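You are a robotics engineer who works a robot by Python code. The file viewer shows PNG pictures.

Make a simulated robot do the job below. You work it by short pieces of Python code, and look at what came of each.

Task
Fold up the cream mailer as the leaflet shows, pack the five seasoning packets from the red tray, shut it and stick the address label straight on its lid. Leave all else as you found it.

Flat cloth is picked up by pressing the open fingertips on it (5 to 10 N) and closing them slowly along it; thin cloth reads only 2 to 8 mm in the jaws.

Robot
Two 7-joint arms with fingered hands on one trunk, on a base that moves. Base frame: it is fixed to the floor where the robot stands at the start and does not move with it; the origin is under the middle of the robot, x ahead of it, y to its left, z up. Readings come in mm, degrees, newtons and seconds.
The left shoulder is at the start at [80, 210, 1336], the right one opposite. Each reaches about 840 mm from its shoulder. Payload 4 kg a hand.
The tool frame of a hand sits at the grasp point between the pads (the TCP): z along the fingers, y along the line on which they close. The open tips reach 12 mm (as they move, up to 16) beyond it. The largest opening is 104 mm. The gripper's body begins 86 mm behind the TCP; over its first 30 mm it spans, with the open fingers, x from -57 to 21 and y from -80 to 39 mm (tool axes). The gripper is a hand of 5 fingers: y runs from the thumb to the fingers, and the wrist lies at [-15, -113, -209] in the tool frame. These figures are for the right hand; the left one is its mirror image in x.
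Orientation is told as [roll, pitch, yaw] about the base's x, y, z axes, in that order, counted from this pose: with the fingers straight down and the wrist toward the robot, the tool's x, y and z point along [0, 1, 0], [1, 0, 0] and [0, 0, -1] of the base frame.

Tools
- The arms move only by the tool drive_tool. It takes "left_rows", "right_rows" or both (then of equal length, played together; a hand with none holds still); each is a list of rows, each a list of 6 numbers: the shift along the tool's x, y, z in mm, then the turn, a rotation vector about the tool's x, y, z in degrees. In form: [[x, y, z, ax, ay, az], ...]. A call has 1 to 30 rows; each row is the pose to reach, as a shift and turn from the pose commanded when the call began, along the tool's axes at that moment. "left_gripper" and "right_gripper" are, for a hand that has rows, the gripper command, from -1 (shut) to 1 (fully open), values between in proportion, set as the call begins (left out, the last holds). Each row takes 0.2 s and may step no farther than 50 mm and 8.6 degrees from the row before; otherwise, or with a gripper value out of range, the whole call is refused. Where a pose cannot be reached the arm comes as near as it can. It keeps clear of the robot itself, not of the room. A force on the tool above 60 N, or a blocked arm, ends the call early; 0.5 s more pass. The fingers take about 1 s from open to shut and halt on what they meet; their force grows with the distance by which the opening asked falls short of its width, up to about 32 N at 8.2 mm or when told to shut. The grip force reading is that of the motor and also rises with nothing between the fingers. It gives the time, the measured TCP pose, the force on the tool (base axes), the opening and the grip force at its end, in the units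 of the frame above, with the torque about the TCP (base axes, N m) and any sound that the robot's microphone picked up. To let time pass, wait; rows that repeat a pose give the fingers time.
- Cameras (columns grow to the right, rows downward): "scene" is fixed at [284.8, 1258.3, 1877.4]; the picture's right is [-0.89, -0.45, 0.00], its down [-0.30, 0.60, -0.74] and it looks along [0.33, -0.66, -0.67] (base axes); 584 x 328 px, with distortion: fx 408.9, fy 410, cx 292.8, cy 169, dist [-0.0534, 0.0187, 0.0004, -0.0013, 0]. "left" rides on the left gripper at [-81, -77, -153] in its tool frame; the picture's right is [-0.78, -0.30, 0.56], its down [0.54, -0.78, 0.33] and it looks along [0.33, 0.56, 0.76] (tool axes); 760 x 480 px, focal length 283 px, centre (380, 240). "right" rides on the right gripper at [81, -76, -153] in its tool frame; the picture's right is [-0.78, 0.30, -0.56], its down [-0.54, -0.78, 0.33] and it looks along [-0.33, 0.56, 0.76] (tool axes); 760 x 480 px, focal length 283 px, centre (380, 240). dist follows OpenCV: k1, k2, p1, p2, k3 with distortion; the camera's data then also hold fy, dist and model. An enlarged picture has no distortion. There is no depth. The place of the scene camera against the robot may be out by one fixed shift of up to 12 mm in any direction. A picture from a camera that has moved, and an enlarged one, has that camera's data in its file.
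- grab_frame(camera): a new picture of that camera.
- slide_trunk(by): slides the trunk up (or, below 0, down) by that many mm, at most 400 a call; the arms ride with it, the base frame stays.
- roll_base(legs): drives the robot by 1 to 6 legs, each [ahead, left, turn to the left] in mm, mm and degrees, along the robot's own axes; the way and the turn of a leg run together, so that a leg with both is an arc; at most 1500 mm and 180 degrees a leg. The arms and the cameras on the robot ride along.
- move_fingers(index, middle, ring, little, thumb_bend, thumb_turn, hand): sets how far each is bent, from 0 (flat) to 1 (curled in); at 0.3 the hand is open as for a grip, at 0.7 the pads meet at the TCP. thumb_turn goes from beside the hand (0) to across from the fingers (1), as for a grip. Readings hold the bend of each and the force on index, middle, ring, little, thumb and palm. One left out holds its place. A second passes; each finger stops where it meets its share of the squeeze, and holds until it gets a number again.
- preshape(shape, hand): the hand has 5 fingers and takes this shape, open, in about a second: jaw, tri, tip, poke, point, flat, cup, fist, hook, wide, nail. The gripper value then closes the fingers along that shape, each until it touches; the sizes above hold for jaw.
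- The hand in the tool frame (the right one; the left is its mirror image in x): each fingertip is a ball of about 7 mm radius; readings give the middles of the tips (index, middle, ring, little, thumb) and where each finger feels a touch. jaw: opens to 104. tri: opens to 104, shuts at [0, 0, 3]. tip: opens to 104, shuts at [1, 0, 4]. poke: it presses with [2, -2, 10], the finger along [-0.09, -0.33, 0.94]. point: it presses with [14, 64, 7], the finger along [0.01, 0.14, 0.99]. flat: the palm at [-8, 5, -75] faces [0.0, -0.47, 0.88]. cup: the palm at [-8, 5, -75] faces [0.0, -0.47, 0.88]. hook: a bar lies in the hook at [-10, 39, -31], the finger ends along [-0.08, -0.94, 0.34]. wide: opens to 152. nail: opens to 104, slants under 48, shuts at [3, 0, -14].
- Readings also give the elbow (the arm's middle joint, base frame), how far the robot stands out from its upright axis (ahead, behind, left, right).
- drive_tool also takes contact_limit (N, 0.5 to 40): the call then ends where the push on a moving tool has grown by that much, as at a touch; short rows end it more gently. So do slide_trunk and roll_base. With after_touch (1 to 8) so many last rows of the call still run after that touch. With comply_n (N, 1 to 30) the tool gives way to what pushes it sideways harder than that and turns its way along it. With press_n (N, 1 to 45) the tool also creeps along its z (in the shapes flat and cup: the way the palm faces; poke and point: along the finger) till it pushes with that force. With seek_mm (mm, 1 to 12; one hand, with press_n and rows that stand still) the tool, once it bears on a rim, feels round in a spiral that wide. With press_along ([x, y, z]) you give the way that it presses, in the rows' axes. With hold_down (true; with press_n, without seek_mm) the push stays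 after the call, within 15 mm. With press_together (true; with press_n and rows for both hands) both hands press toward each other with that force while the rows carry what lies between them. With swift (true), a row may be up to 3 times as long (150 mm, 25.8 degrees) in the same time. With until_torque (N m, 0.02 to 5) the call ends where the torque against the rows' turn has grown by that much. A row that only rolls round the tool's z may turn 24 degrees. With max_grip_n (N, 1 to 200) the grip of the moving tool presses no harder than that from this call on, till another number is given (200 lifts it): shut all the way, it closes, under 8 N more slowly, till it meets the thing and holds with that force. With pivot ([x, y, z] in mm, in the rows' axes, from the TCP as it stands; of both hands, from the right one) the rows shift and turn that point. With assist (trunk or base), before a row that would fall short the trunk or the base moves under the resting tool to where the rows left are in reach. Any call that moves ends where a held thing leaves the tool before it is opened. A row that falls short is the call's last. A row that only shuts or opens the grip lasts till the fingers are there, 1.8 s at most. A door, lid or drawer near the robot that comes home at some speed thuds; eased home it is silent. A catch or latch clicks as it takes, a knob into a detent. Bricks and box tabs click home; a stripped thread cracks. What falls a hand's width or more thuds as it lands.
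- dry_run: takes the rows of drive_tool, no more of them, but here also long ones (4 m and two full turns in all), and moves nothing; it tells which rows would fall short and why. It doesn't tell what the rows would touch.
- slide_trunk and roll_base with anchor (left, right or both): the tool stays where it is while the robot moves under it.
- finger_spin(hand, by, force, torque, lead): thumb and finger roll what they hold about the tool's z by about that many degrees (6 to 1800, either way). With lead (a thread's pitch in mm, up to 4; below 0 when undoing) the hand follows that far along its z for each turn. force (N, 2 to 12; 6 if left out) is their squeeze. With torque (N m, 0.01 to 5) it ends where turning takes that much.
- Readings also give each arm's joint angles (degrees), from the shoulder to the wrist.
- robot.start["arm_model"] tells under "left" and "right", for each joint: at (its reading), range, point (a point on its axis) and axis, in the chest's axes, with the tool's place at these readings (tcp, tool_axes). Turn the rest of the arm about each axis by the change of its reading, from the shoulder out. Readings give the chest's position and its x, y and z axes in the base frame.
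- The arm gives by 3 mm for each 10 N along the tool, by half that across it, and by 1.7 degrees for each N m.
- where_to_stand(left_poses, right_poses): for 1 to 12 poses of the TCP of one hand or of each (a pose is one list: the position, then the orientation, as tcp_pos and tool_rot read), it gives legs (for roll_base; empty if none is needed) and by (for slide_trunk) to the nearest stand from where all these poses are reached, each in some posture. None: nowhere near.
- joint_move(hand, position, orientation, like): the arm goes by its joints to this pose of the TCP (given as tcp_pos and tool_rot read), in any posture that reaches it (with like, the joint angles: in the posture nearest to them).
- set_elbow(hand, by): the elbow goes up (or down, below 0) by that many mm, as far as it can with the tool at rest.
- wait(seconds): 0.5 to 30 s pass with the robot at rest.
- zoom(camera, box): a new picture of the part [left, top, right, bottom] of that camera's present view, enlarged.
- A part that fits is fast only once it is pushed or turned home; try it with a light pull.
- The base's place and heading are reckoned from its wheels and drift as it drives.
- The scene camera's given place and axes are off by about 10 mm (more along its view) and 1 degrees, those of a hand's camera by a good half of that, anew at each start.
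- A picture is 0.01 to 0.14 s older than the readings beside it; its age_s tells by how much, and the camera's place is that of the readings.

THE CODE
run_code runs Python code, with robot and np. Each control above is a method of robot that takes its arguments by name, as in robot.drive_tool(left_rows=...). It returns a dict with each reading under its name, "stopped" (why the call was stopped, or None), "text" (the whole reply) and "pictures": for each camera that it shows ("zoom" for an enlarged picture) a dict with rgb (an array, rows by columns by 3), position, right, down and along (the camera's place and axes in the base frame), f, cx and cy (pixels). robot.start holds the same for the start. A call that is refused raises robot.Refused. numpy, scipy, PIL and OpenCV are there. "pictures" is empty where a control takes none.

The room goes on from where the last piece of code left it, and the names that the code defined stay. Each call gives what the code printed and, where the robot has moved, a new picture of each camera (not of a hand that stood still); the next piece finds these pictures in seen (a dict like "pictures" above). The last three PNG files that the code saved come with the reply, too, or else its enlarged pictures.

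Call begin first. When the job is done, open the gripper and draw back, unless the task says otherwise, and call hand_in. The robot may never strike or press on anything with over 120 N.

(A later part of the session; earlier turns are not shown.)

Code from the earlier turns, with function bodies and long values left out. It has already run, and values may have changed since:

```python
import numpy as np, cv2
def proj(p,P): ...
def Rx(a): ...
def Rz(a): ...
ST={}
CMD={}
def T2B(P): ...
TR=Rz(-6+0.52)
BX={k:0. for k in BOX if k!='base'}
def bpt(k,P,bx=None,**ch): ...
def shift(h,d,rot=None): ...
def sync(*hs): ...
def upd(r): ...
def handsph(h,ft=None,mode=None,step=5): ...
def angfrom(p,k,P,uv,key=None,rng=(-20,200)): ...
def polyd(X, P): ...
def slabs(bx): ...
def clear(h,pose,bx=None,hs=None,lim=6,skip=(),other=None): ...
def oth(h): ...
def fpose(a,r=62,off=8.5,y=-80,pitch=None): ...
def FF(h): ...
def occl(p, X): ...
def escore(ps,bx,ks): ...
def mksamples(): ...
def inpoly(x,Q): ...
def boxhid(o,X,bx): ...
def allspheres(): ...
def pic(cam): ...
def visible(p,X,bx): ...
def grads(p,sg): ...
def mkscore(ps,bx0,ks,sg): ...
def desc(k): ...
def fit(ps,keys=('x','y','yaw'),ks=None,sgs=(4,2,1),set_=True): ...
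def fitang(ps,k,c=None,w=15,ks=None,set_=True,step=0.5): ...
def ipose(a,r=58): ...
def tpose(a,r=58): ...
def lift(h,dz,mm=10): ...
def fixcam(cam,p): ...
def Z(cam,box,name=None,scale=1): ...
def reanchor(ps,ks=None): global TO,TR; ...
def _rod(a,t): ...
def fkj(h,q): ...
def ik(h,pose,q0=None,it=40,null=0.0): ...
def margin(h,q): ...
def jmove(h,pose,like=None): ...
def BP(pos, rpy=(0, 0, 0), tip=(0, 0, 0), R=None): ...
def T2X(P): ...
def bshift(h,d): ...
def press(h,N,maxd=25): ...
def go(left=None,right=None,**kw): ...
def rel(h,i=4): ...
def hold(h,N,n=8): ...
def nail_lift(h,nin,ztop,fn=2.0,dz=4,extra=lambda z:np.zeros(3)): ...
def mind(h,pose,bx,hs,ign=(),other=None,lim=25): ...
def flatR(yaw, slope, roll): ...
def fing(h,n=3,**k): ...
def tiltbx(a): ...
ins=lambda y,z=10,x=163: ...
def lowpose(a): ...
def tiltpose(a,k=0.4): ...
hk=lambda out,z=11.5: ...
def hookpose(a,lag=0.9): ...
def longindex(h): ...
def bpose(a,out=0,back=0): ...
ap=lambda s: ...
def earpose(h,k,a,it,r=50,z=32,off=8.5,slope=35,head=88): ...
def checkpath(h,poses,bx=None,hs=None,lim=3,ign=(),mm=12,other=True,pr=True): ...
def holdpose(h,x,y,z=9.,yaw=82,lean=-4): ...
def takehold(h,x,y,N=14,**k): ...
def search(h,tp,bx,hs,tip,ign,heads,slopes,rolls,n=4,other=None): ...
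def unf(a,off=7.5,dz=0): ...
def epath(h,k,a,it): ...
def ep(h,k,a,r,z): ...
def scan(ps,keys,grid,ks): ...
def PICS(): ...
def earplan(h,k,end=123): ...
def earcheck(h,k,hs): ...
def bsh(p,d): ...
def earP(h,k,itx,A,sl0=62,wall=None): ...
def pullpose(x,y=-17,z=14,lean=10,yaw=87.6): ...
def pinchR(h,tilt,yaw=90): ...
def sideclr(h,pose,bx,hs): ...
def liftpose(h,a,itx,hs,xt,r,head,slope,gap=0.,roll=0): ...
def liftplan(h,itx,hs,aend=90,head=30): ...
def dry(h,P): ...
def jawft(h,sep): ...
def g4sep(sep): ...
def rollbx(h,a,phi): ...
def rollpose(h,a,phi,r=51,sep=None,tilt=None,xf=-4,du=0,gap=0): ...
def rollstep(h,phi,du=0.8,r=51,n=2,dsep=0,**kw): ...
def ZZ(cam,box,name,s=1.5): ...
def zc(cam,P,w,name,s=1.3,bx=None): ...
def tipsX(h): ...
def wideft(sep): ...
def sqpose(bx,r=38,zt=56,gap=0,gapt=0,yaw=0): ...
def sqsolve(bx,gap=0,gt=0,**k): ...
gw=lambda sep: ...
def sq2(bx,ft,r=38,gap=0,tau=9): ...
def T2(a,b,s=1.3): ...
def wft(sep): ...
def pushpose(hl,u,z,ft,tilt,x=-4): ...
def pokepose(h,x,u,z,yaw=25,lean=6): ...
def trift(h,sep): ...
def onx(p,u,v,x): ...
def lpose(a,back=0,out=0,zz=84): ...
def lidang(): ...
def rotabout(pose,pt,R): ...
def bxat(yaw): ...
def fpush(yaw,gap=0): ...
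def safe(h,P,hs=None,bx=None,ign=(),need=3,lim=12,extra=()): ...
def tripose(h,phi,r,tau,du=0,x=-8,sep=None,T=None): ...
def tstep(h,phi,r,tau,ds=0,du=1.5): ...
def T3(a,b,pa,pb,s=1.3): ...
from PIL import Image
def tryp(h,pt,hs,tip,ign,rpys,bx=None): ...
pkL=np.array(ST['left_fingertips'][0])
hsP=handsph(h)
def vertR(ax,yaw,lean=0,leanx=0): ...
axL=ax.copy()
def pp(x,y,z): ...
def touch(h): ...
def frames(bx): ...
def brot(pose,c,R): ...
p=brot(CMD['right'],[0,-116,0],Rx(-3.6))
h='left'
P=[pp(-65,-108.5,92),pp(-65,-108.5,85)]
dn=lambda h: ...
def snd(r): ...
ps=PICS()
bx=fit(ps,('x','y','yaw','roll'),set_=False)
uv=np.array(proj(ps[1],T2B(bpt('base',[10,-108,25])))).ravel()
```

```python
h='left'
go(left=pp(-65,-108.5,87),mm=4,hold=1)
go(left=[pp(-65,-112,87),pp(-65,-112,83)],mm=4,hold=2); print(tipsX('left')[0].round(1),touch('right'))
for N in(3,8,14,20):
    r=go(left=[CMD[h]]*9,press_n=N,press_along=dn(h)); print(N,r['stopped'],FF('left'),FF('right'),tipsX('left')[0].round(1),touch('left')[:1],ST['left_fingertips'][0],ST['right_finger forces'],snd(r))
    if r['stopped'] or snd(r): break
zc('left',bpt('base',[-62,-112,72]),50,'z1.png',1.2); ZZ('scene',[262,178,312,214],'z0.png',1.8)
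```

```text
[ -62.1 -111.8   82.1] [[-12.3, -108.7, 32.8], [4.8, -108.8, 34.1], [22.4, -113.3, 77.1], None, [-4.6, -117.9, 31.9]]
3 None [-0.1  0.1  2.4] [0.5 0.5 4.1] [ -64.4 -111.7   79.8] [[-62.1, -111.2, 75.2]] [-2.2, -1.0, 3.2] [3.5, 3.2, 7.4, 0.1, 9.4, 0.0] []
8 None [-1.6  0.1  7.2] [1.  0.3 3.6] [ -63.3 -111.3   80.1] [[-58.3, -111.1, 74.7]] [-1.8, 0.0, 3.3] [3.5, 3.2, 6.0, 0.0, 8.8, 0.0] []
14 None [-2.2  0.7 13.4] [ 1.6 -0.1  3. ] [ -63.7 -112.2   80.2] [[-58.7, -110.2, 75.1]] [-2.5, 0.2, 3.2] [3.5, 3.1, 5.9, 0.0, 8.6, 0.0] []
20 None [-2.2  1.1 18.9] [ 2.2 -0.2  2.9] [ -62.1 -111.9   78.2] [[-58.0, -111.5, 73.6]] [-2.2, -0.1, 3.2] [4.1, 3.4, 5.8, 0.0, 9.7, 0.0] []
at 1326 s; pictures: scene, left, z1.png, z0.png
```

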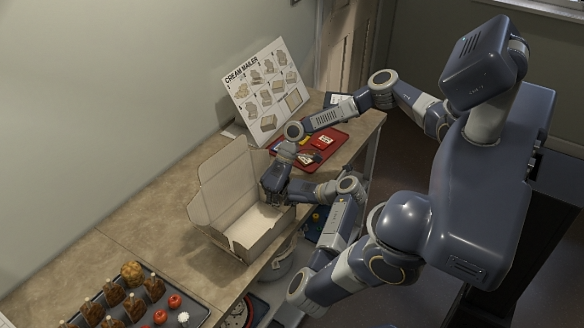

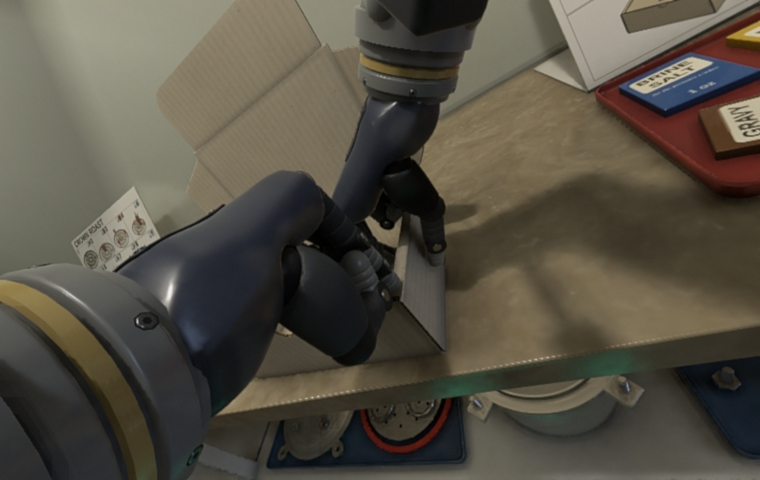

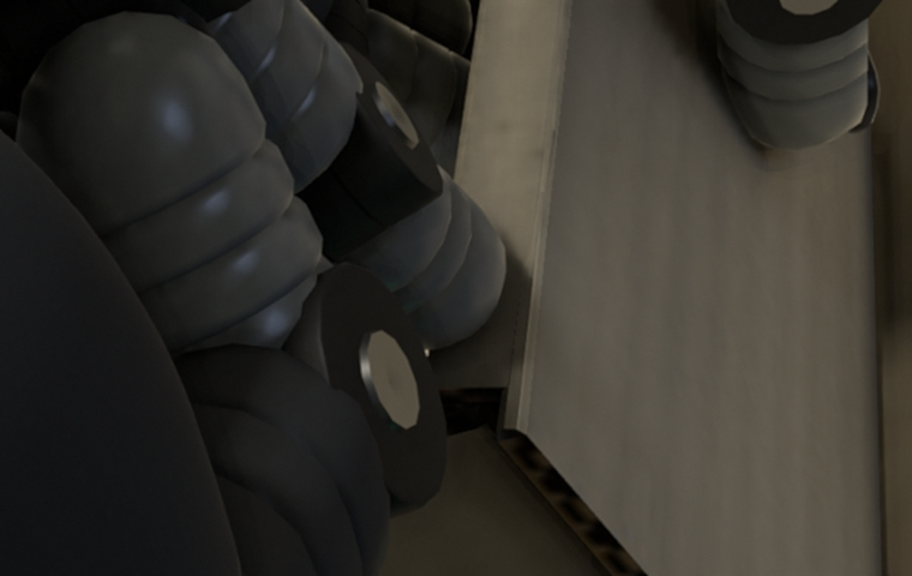

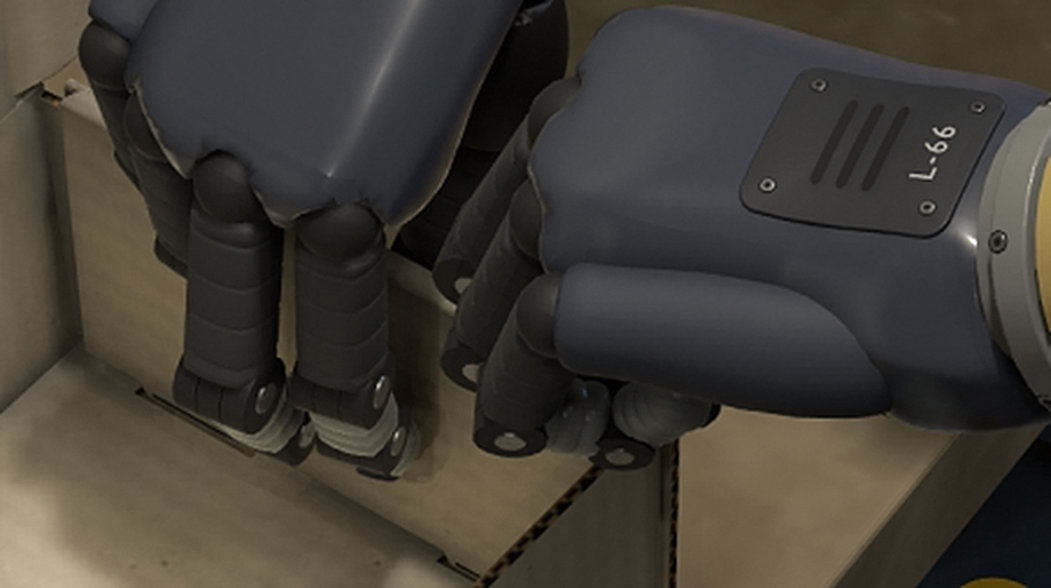

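```python
h='left'
for N in(27,34):
    r=go(left=[CMD[h]]*10,press_n=N,press_along=dn(h)); print(N,r['stopped'],FF('left'),FF('right'),tipsX('left')[0].round(1),touch('left')[:1],ST['left_fingertips'][0],ST['right_finger forces'],snd(r))
    zc('left',bpt('base',[-68,-112,70]),30,f'z{N}.png',1.0)
    if r['stopped'] or snd(r) or np.linalg.norm(np.array(ST['left_fingertips'][0])-pkL)>6: break
ZZ('scene',[262,178,312,214],'z0.png',1.8)
```

```text
27 None [-4.6  1.2 26.2] [3.6 0.1 2.1] [ -61.8 -110.6   80.1] [[-57.8, -109.3, 75.8]] [-1.9, 2.2, 3.3] [4.2, 3.0, 4.0, 0.0, 8.1, 0.0] []
34 None [-10.    1.5  33.2] [4.4 0.2 1.4] [ -60.3 -112.5   79.2] [[-56.4, -111.9, 73.6]] [-2.6, 4.7, 3.8] [2.4, 1.7, 5.0, 0.0, 4.4, 0.1] []
at 1331 s; pictures: scene, left, z27.png, z34.png, z0.png
```

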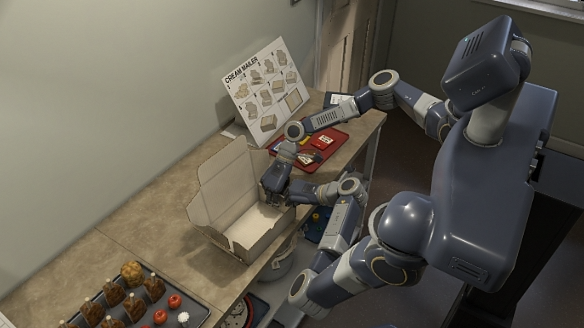

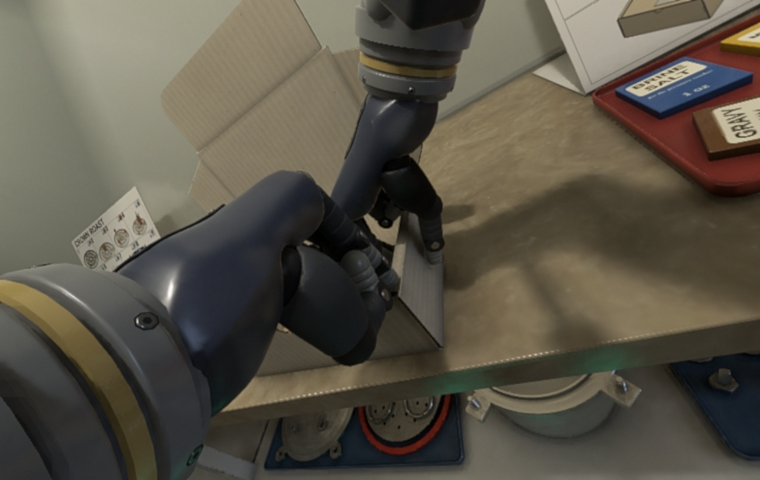

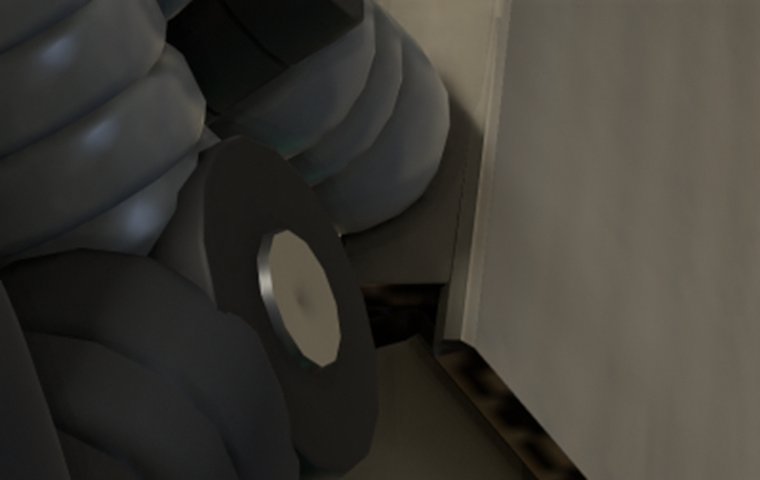

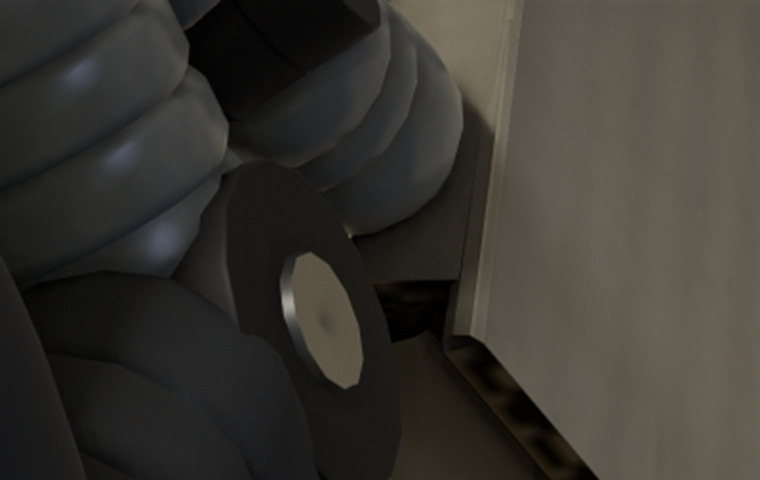

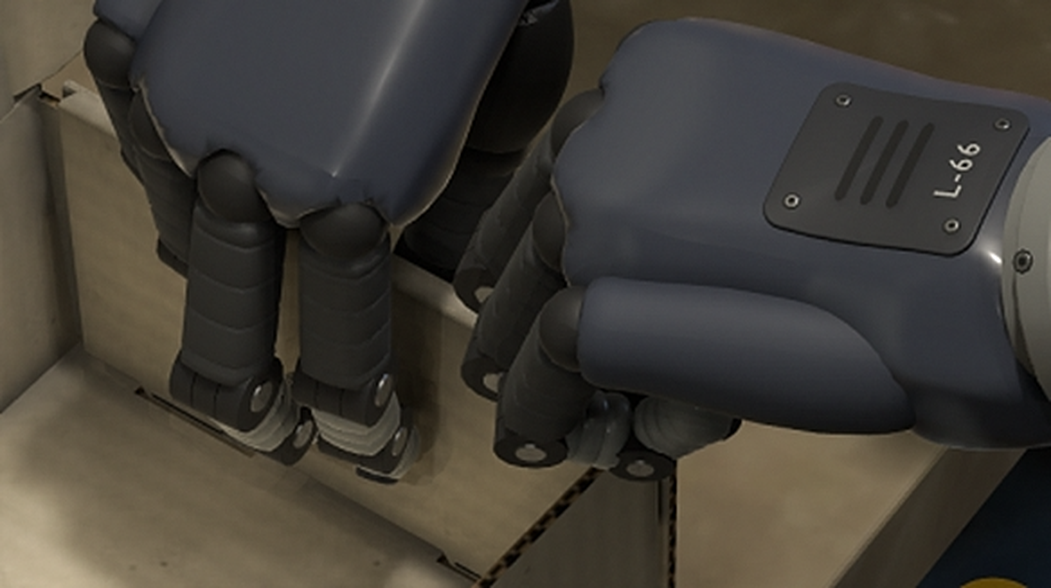

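```python
h='left'
lift(h,12,mm=2); print(FF('left'),FF('right'),ST['right_finger forces'])
go(left=[pp(-70,-108,100),pp(-95,-60,150)],mm=12,hold=1)
print(FF('left'),FF('right'),ST['right_finger forces'],ST['left_fingertips'])
CAML=np.array([-81,-77,-153.]); CAMR=np.array([81,-76,-153.])
AL={'left':np.array([.33,.56,.76]),'right':np.array([-.33,.56,.76])}
def camsearch(h,target,cams,rpys,need=10,maxang=32,n=5):
    hs=handsph(h); ot=oth(h); out=[]; tg=T2B(bpt('base',target)); cm=CAML if h=='left' else CAMR
    for c in cams:
        for rpy in rpys:
            p=BP(c,rpy,tip=cm); cp=p[0]+p[1]@cm; d=tg-cp; ang=np.degrees(np.arccos(d@(p[1]@AL[h])/np.linalg.norm(d)/np.linalg.norm(AL[h])))
            if ang>maxang: continue
            # line of sight past own hand
            S=hs[0]; X=S[:,:3]@p[1].T+p[0]; u=d/np.linalg.norm(d); t=(X-cp)@u; k=(t>15)&(t<np.linalg.norm(d))&(hs[1]!='cam')
            los=(np.linalg.norm(X-cp-np.outer(t,u),axis=1)-S[:,3])[k].min() if k.any() else 99
            if los<8: continue
            cl=clear(h,p,BX,hs,lim=20,other=ot); m=min(cl.values(),default=20)
            if m<need: continue
            q,e=ik(h,p,it=20)
            if e<1: out.append((round(np.linalg.norm(d)),c,rpy,round(ang),round(los),m,round(margin(h,q))))
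    out.sort(key=lambda o:o[0]-min(o[6],25)); return out[:n]
rp=[(r,p,y) for r in(-20,0,20) for p in(-40,-20,0,20) for y in(-30,0,30)]
for o in camsearch('left',[20,108,0],[(-60,-30,200),(-80,0,200),(-100,0,220),(-60,20,230)],rp,maxang=40): print(o)
```

```text
[-5.5  0.9 14.2] [ 1.3 -0.9  4. ] [2.0, 1.4, 6.1, 0.0, 4.8, 0.0]
  !off left [8.  0.8]
[0.  0.  0.3] [-0.4 -1.7  5.5] [2.2, 1.2, 6.5, 0.0, 4.7, 0.0] [[-3.9, -0.4, 2.8], [8.9, -3.9, -47.3], [25.1, -7.1, -55.2], [36.8, -9.3, -60.7], [-5.4, -4.3, -41.2]]
(247, (-80, 0, 200), (-20, -40, 30), 39, 30, 14.0, 55)
(247, (-80, 0, 200), (20, -20, 0), 32, 46, 20, 42)
(247, (-80, 0, 200), (20, 0, 0), 17, 39, 13.3, 31)
(255, (-60, -30, 200), (0, -40, 30), 39, 40, 20, 35)
(255, (-60, -30, 200), (0, -20, 30), 20, 18, 14.5, 32)
at 1335 s; pictures: scene, left
```

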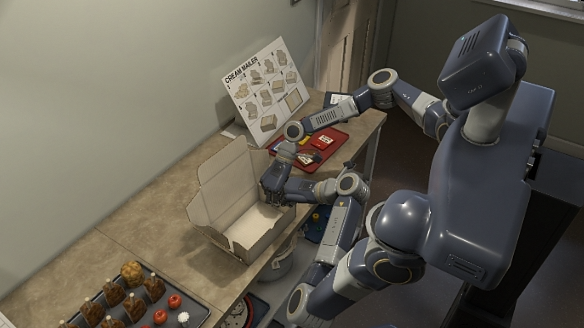

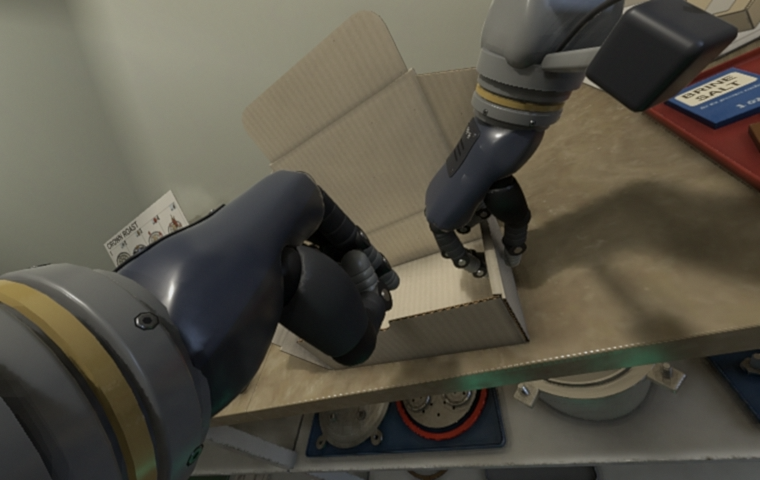

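```python
zc('right',bpt('base',[39,108,0]),22,'z0.png',1.2)
zc('right',bpt('IL',[39,262,0]),45,'z1.png',1.0)
zc('left',bpt('base',[-68,-112,70]),25,'z2.png',1.0)
```

```text
at 1335 s; pictures: z0.png, z1.png, z2.png
```

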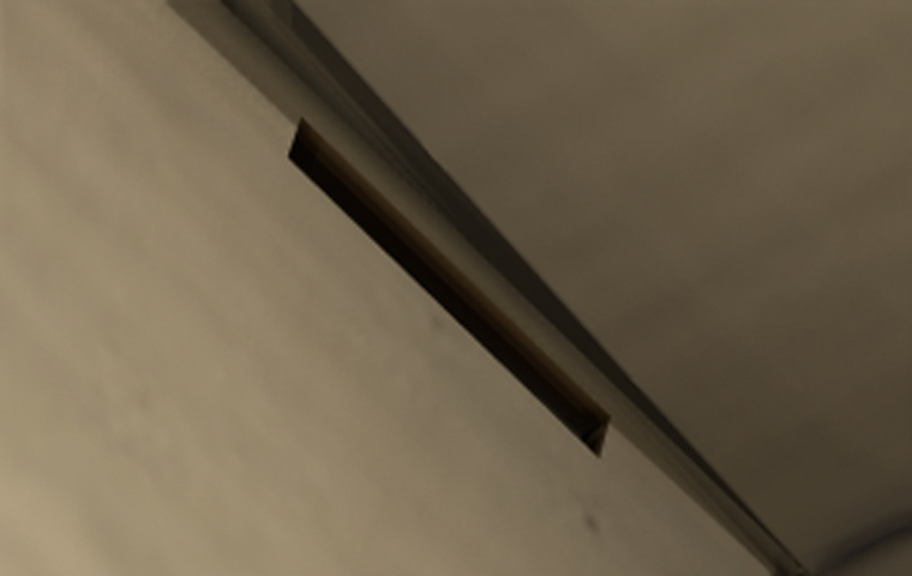

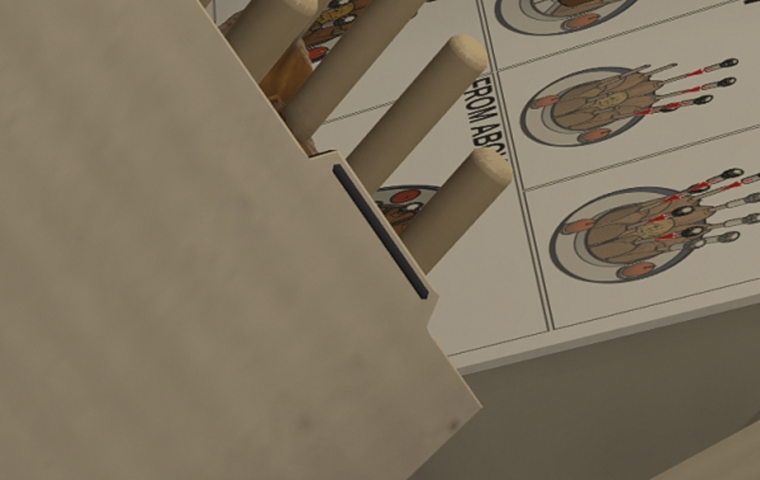

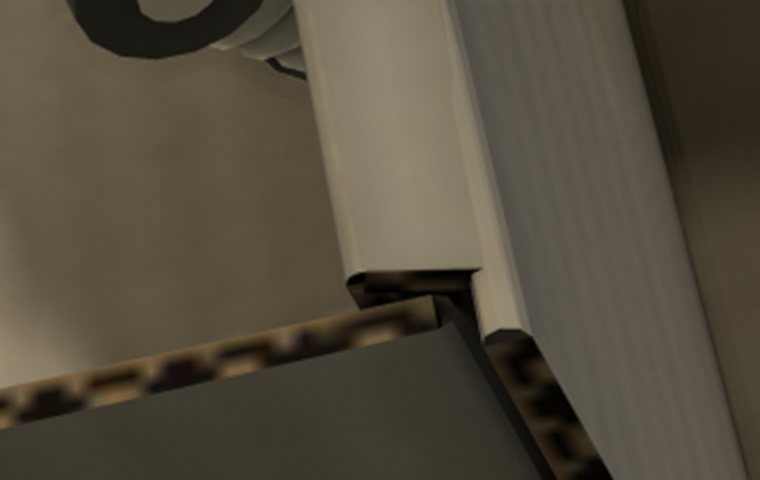

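```python
rp=[(r,p,y) for r in(-30,-15,0) for p in(-20,0,15) for y in(-60,-40,-20)]
res=camsearch('left',[-39,-108,0],[(-80,0,200),(-80,40,200),(-100,20,220),(-60,60,200),(-80,-30,190)],rp,maxang=42,n=8)
for o in res: print(o)
```

```text
(208, (-80, -30, 190), (-15, 0, -20), 28, 55, 11.1, 63)
(208, (-80, -30, 190), (0, 15, -20), 36, 72, 11.2, 43)
(230, (-80, 0, 200), (-30, 0, -20), 21, 42, 15.8, 57)
(230, (-80, 0, 200), (-15, 0, -20), 32, 62, 18.9, 62)
(230, (-80, 0, 200), (0, 15, -40), 34, 69, 10.0, 49)
(230, (-80, 0, 200), (0, 15, -20), 42, 76, 10.9, 42)
(251, (-80, 40, 200), (-30, 0, -40), 15, 44, 12.1, 56)
(260, (-100, 20, 220), (-30, -20, -20), 33, 45, 15.6, 30)
at 1335 s; pictures: none, as the robot has not moved
```

```python
h='left'
pv=BP((-80,5,200),(-15,0,-20),tip=CAML)
P=[pp(-95,-20,170),(pv[0]+[0,0,50],pv[1]),pv]; safe(h,P,need=6); go(left=P,mm=20,hold=2)
sync('right'); print(FF('right'),ST['right_finger forces'],ST['right_bend'],ST['right_fingertips'])
def tabview(name,w=20,s=0.8):
    return zc('left',bpt('base',[-39,-108,1]),w,name,s)
def strip(names,out):
    ims=[Image.open(n) for n in names]; W=sum(i.width for i in ims); o=Image.new('RGB',(W,max(i.height for i in ims))); x=0
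    for i in ims: o.paste(i,(x,0)); x+=i.width
    o.save(out)
tabview('a.png',30)
b=ST['right_bend']
r=upd(robot.move_fingers(hand='right',index=b[0]-0.03,middle=b[1]-0.03)); print(FF('right'),ST['right_finger forces'],ST['right_bend'],ST['right_fingertips'],snd(r))
tabview('b.png',30); strip(['a.png','b.png'],'z0.png')
```

```text
safe left min 12 {} 
  !off left [10.6  0.7]
  sync right [2.8 0.5]
[ 0.6 -0.6  5.3] [2.4, 1.6, 5.7, 0.0, 6.5, 0.0] [0.69, 0.7, 1.0, 1.0, 0.67, 1.0] [[8.6, 8.8, 3.4], [-8.3, 8.9, 1.5], [-25.0, -4.0, -65.2], [-35.9, -5.4, -69.8], [0.6, -13.2, 2.9]]
[ 0.5 -0.6  4.8] [0.6, 0.1, 8.5, 0.0, 3.7, 0.0] [0.65, 0.67, 1.0, 1.0, 0.66, 1.0] [[8.7, 14.4, 2.7], [-7.4, 13.6, 3.1], [-25.2, -3.7, -66.1], [-35.9, -5.4, -69.8], [1.6, -8.8, 1.9]] []
at 1341 s; pictures: scene, right, left, a.png, b.png, z0.png
```

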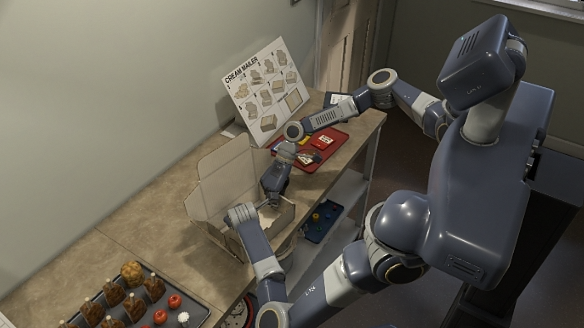

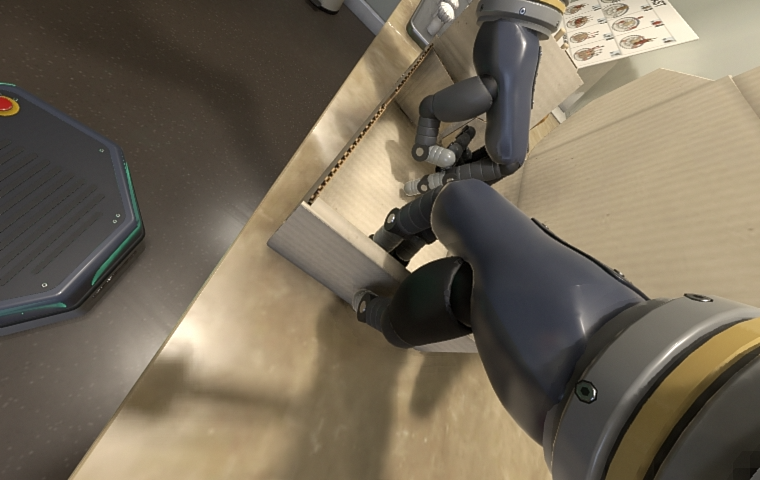

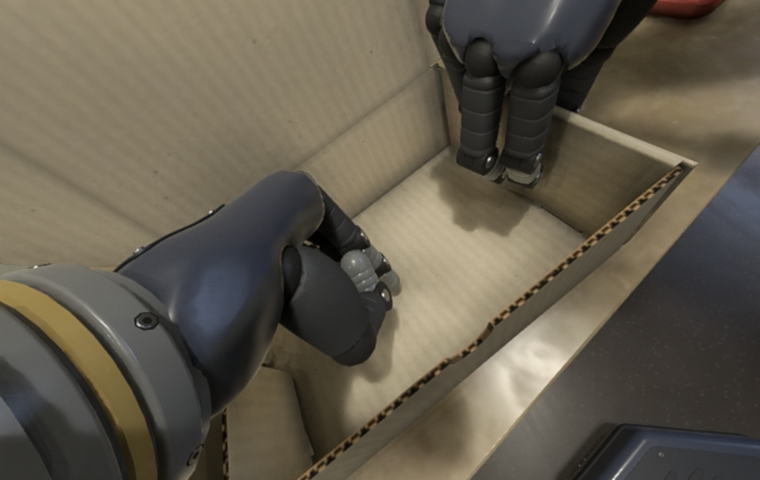

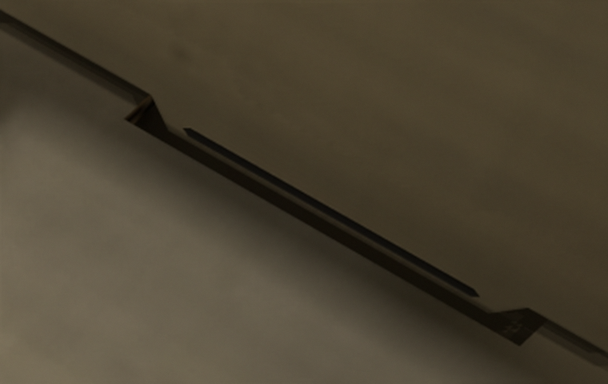

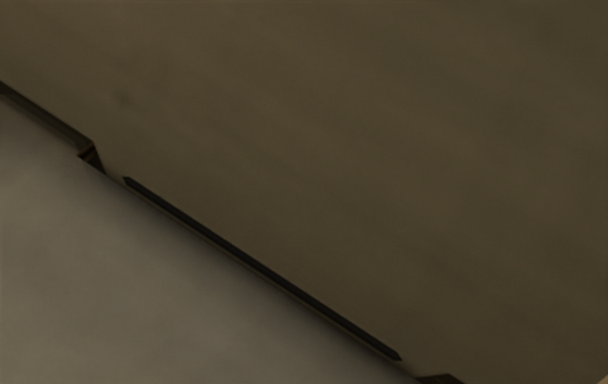

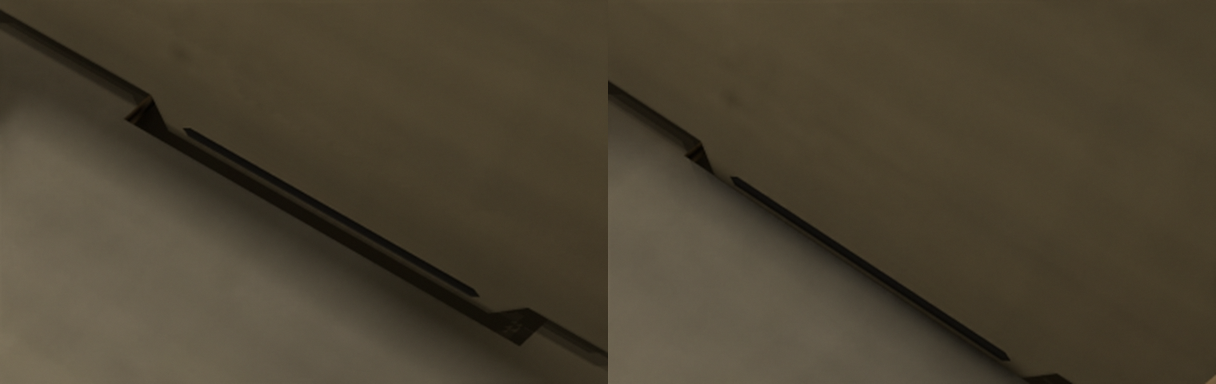

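```python
h='right'
def tabview(name,w=30,s=0.66):
    return zc('left',bpt('base',[-42,-104,1]),w,name,s)
tabview('a.png'); nm=['a.png']
for N in(12,24):
    r=go(right=[CMD[h]]*9,press_n=N,press_along=dn(h)); print(N,r['stopped'],FF('right'),ST['right_finger forces'],ST['right_fingertips'],snd(r))
    tabview(f'a{N}.png'); nm.append(f'a{N}.png')
    if r['stopped'] or snd(r): break
strip(nm,'z0.png')
```

```text
12 None [ 0.1 -0.3 10.7] [1.6, 0.0, 13.7, 0.0, 4.9, 0.1] [[8.3, 13.1, 2.7], [-7.4, 13.6, 3.1], [-25.2, -3.7, -66.1], [-35.9, -5.4, -69.8], [1.6, -8.8, 1.9]] []
24 None [-1.5 -1.6 22. ] [0.3, 0.0, 23.4, 0.1, 5.7, 0.1] [[9.3, 13.7, 3.8], [-7.4, 13.6, 3.1], [-25.1, -3.5, -67.8], [-37.5, -6.2, -69.3], [1.8, -9.9, 3.3]] []
at 1345 s; pictures: scene, right, a12.png, a24.png, z0.png
```

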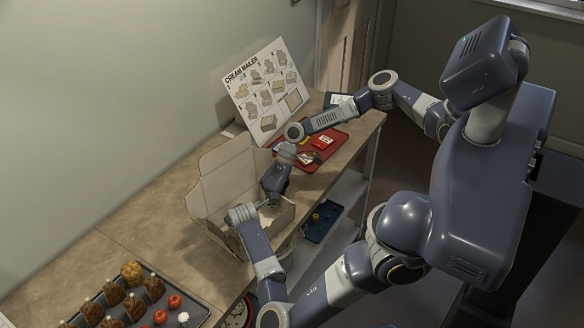

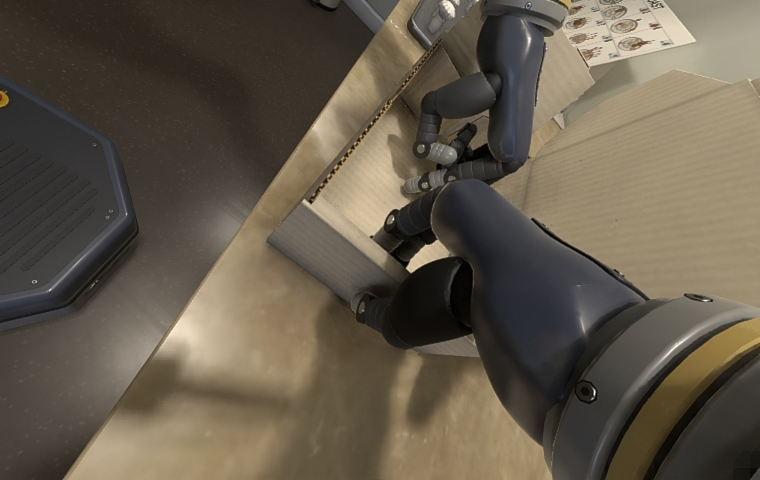

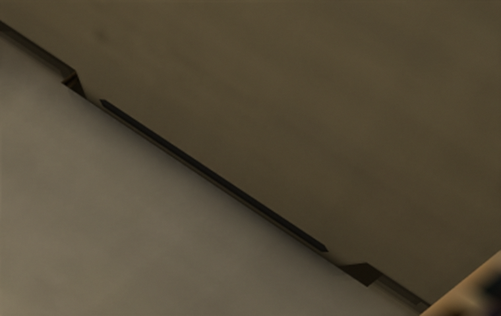

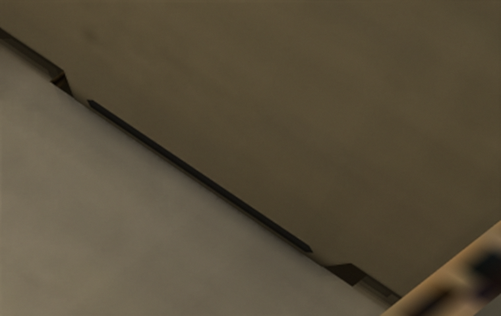

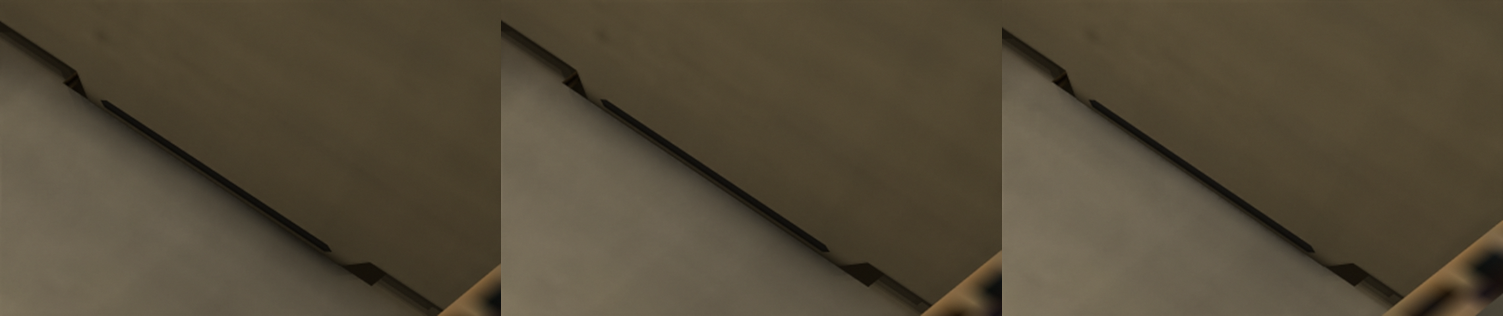

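```python
h='right'
r=go(right=[CMD[h]]*8,press_n=15,press_along=dn(h)); print(FF('right'))
nm=[]; bi,bm=b[0]-0.03,b[1]-0.03
for i in range(6):
    bi+=0.008; bm+=0.008
    r=upd(robot.move_fingers(hand='right',index=bi,middle=bm)); print(round(bi,3),FF('right'),ST['right_finger forces'],ST['right_bend'],np.array(ST['right_fingertips'])[[0,1,4],1],snd(r))
    tabview(f'a{i}.png'); nm.append(f'a{i}.png')
    if snd(r): break
strip(nm[:3],'z0.png')
if len(nm)>3: strip(nm[3:],'z1.png')
import os
for n in nm: os.remove(n)
```

```text
[-0.6 -1.  16.1]
0.668 [-0.4 -0.6 16.2] [0.0, 0.2, 18.4, 0.0, 4.4, 0.1] [0.63, 0.67, 1.0, 1.0, 0.67, 1.0] [15.  11.6 -9.9] []
0.676 [-0.1 -0.7 16.1] [2.7, 1.1, 17.7, 0.1, 6.0, 0.0] [0.67, 0.69, 1.0, 1.0, 0.67, 1.0] [ 10.6   8.4 -10.9] []
0.684 [ 0.3  0.5 15.8] [3.7, 1.3, 16.9, 0.1, 6.2, 0.0] [0.67, 0.68, 1.0, 1.0, 0.67, 1.0] [ 11.1   9.1 -10.9] []
0.692 [ 1.1  1.7 14.4] [1.1, 0.3, 14.4, 0.0, 5.6, 0.0] [0.67, 0.68, 1.0, 1.0, 0.67, 1.0] [ 10.4   9.2 -11.2] []
0.7 [ 1.4  2.9 11.4] [0.6, 1.0, 15.1, 0.0, 6.0, 0.0] [0.66, 0.7, 1.0, 1.0, 0.67, 1.0] [  9.8   7.6 -12.6] []
0.708 [ 1.5  4.  10.9] [6.0, 5.5, 8.4, 0.0, 8.3, 0.0] [0.7, 0.71, 1.0, 1.0, 0.67, 1.0] [  6.3   5.  -13.4] []
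at 1354 s; pictures: scene, right, z0.png, z1.png
```

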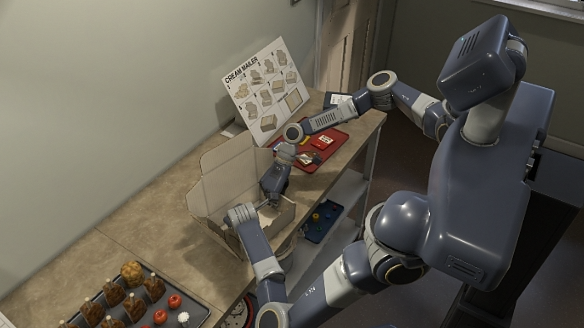

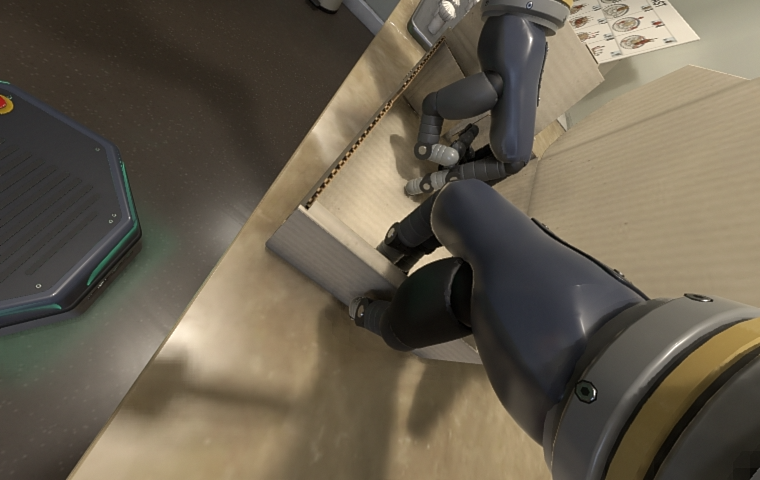

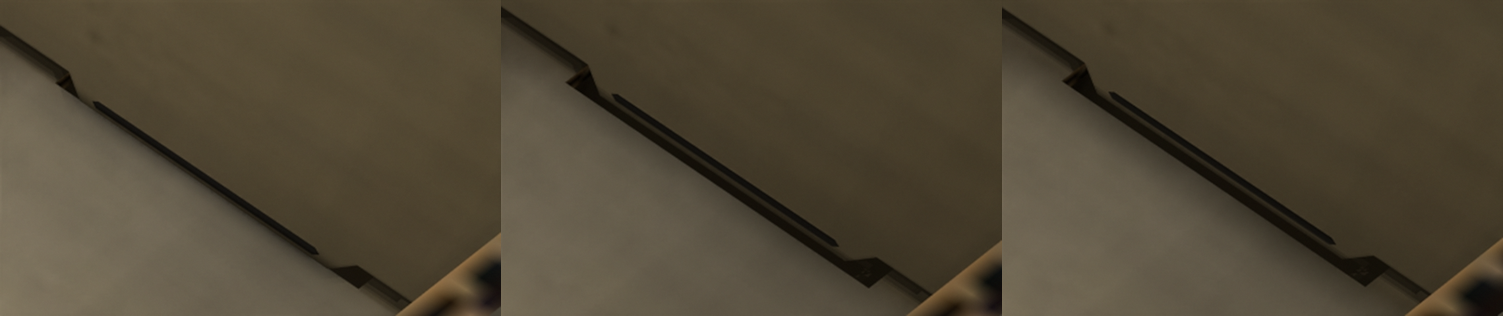

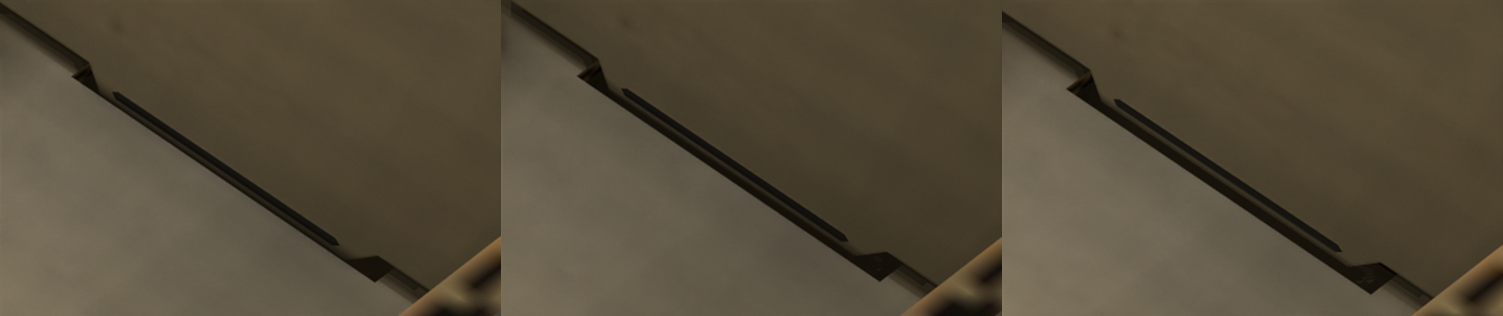

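```python
h='right'
def multi(n,w=30): 
    tabview(f'a{n}.png',w); return f'a{n}.png'
def flush(nm):
    strip(nm[:3],'z0.png')
    if len(nm)>3: strip(nm[3:6],'z1.png')
    if len(nm)>6: strip(nm[6:9],'z2.png')
    for n in nm: os.remove(n)
nm=[]
r=go(right=[CMD[h]]*8,press_n=15,press_along=dn(h)); print(FF('right'))
for bi in(0.66,0.62,0.56):
    r=upd(robot.move_fingers(hand='right',index=bi,middle=bi+.005)); print(round(bi,3),FF('right'),ST['right_finger forces'],ST['right_bend'],np.array(ST['right_fingertips'])[[0,1,4],1],snd(r))
    nm.append(multi(len(nm)))
flush(nm)
```

```text
[ 2.2  5.  14.3]
0.66 [ 1.6  3.6 15.4] [0.0, 0.0, 21.2, 0.1, 6.1, 0.1] [0.66, 0.65, 1.0, 1.0, 0.67, 1.0] [ 11.6  12.7 -13.5] []
0.62 [ 0.8  2.8 15.6] [0.0, 0.0, 20.8, 0.0, 6.1, 0.1] [0.61, 0.62, 1.0, 1.0, 0.67, 1.0] [ 17.9  18.  -13.5] []
0.56 [ 1.4  3.5 15.2] [0.0, 0.0, 20.8, 0.1, 5.9, 0.1] [0.57, 0.56, 1.0, 1.0, 0.67, 1.0] [ 24.9  25.9 -13.5] []
at 1359 s; pictures: scene, right, z0.png
```

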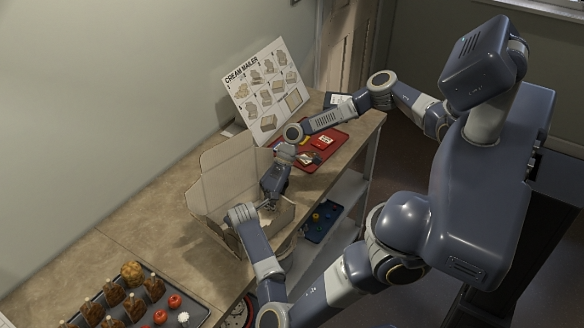

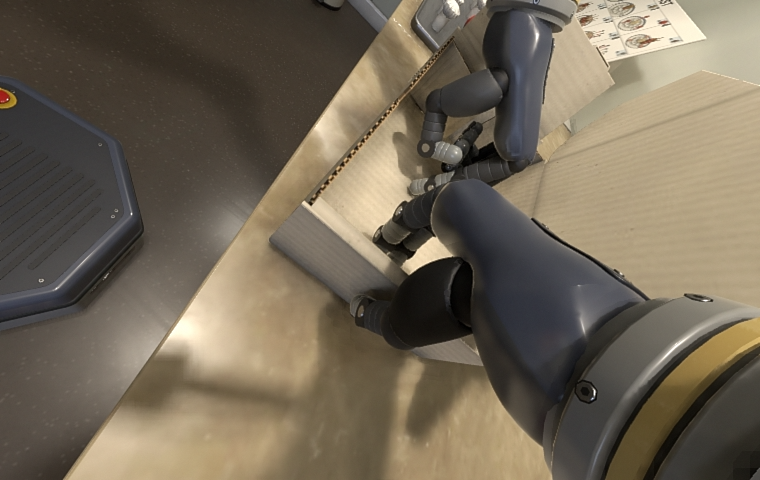

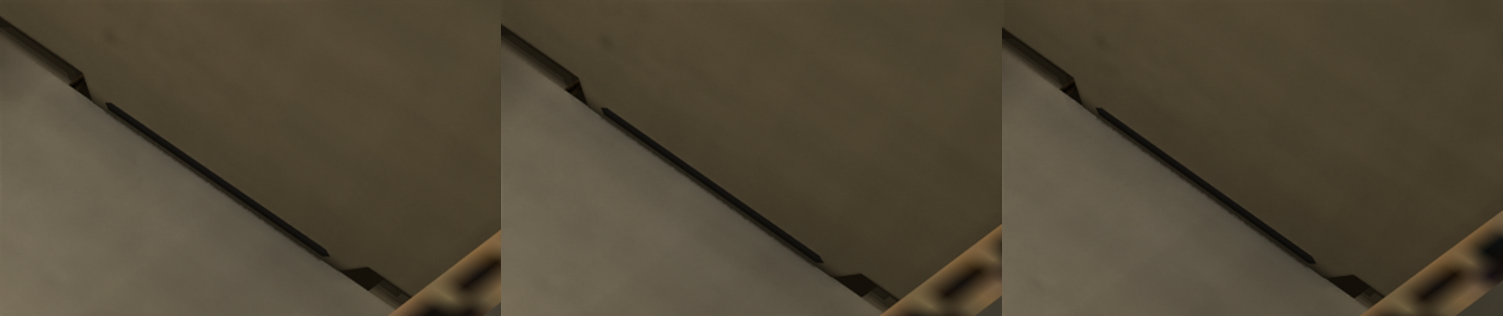

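```python
nm=[]
for t in(2,4):
    r=upd(robot.wait(seconds=t)); print(FF('right'),ST['right_finger forces'],touch('right'),snd(r)); nm.append(multi(len(nm)))
r=upd(robot.move_fingers(hand='right',thumb_bend=0.58)); print(FF('right'),ST['right_finger forces'],touch('right'),np.array(ST['right_fingertips'])[[0,1,4],1],snd(r)); nm.append(multi(len(nm)))
flush(nm)
zc('left',bpt('base',[-68,-112,70]),25,'z1.png',1.0); zc('left',bpt('base',[68,-112,66]),25,'z2.png',1.0)
```

```text
[ 0.8  2.5 15.3] [0.0, 0.1, 19.4, 0.0, 5.5, 0.0] [None, None, [17.9, -116.1, 75.1], None, [-4.6, -115.8, 29.6]] []
[ 0.5  1.3 15. ] [0.0, 0.0, 19.5, 0.0, 5.8, 0.0] [None, None, [18.5, -116.7, 75.7], None, [-5.3, -115.9, 29.0]] []
[ 1.6  3.5 13. ] [0.0, 0.0, 15.8, 0.0, 0.1, 0.1] [None, None, [18.7, -116.8, 75.8], None, None] [ 24.9  25.9 -26.4] []
at 1366 s; pictures: scene, right, z0.png, z1.png, z2.png
```

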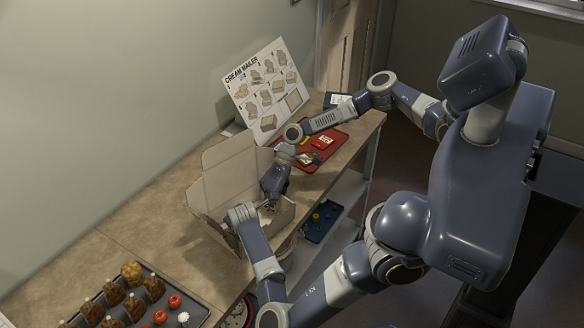

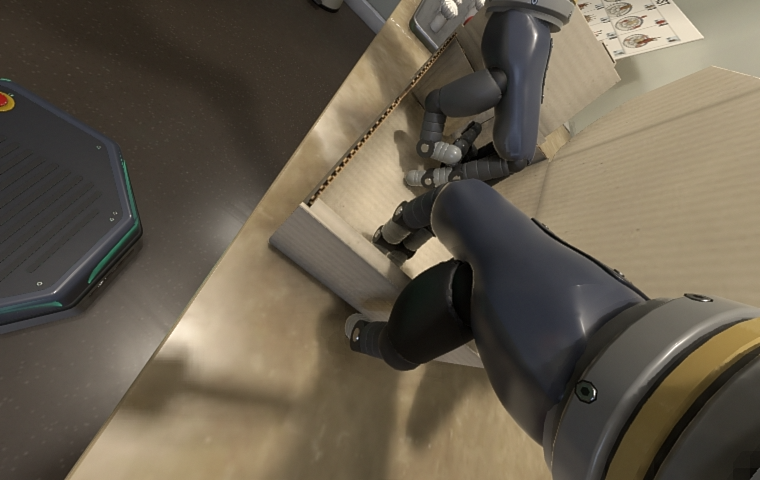

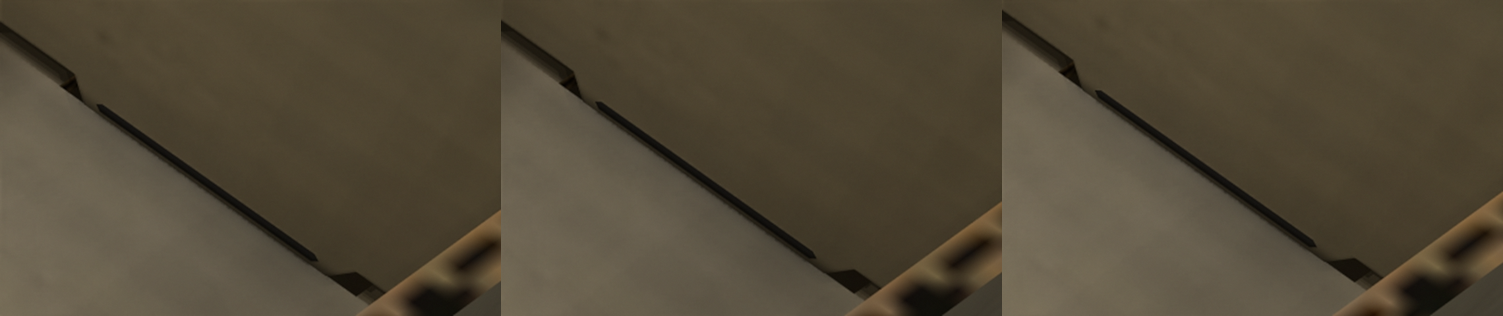

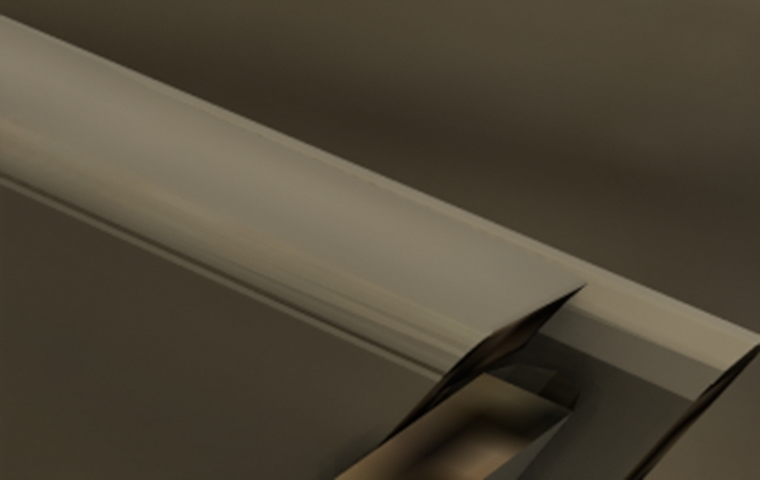

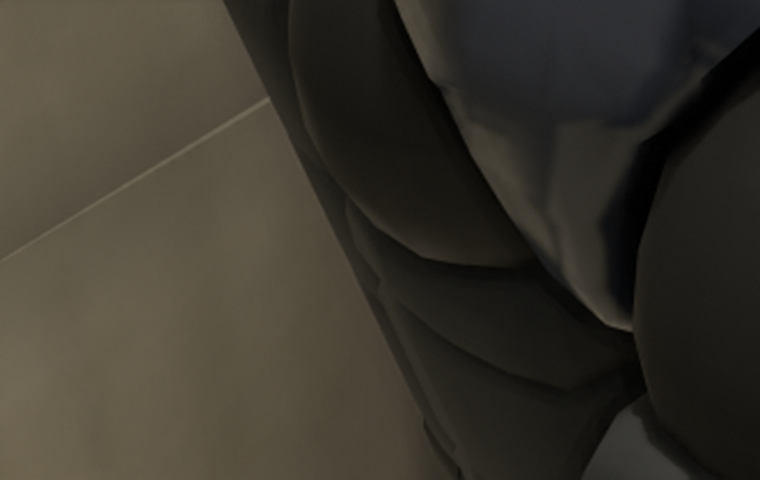

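```python
h='right'; nm=[]
for dz in(2.5,2.5,4):
    r=go(right=shift(h,[0,0,dz]),mm=1,hold=3); print(FF('right'),ST['right_finger forces'],touch('right')[2],snd(r)); nm.append(multi(len(nm),45))
flush(nm)
```

```text
[1.2 4.8 9.7] [0.1, 0.0, 13.5, 0.0, 0.0, 0.0] [18.1, -117.2, 76.4] []
[2.1 3.6 6.1] [0.1, 0.0, 9.6, 0.0, 0.0, 0.1] [19.0, -115.4, 78.8] []
  !off right [4.8 0.2]
Traceback (most recent call last):
  File "code183", line 3, in <module>
    r=go(right=shift(h,[0,0,dz]),mm=1,hold=3); print(FF('right'),ST['right_finger forces'],touch('right')[2],snd(r)); nm.append(multi(len(nm),45))
                                                                                           ~~~~~~~~~~~~~~^^^
IndexError: list index out of range
at 1371 s; pictures: scene, right, a0.png, a1.png
```

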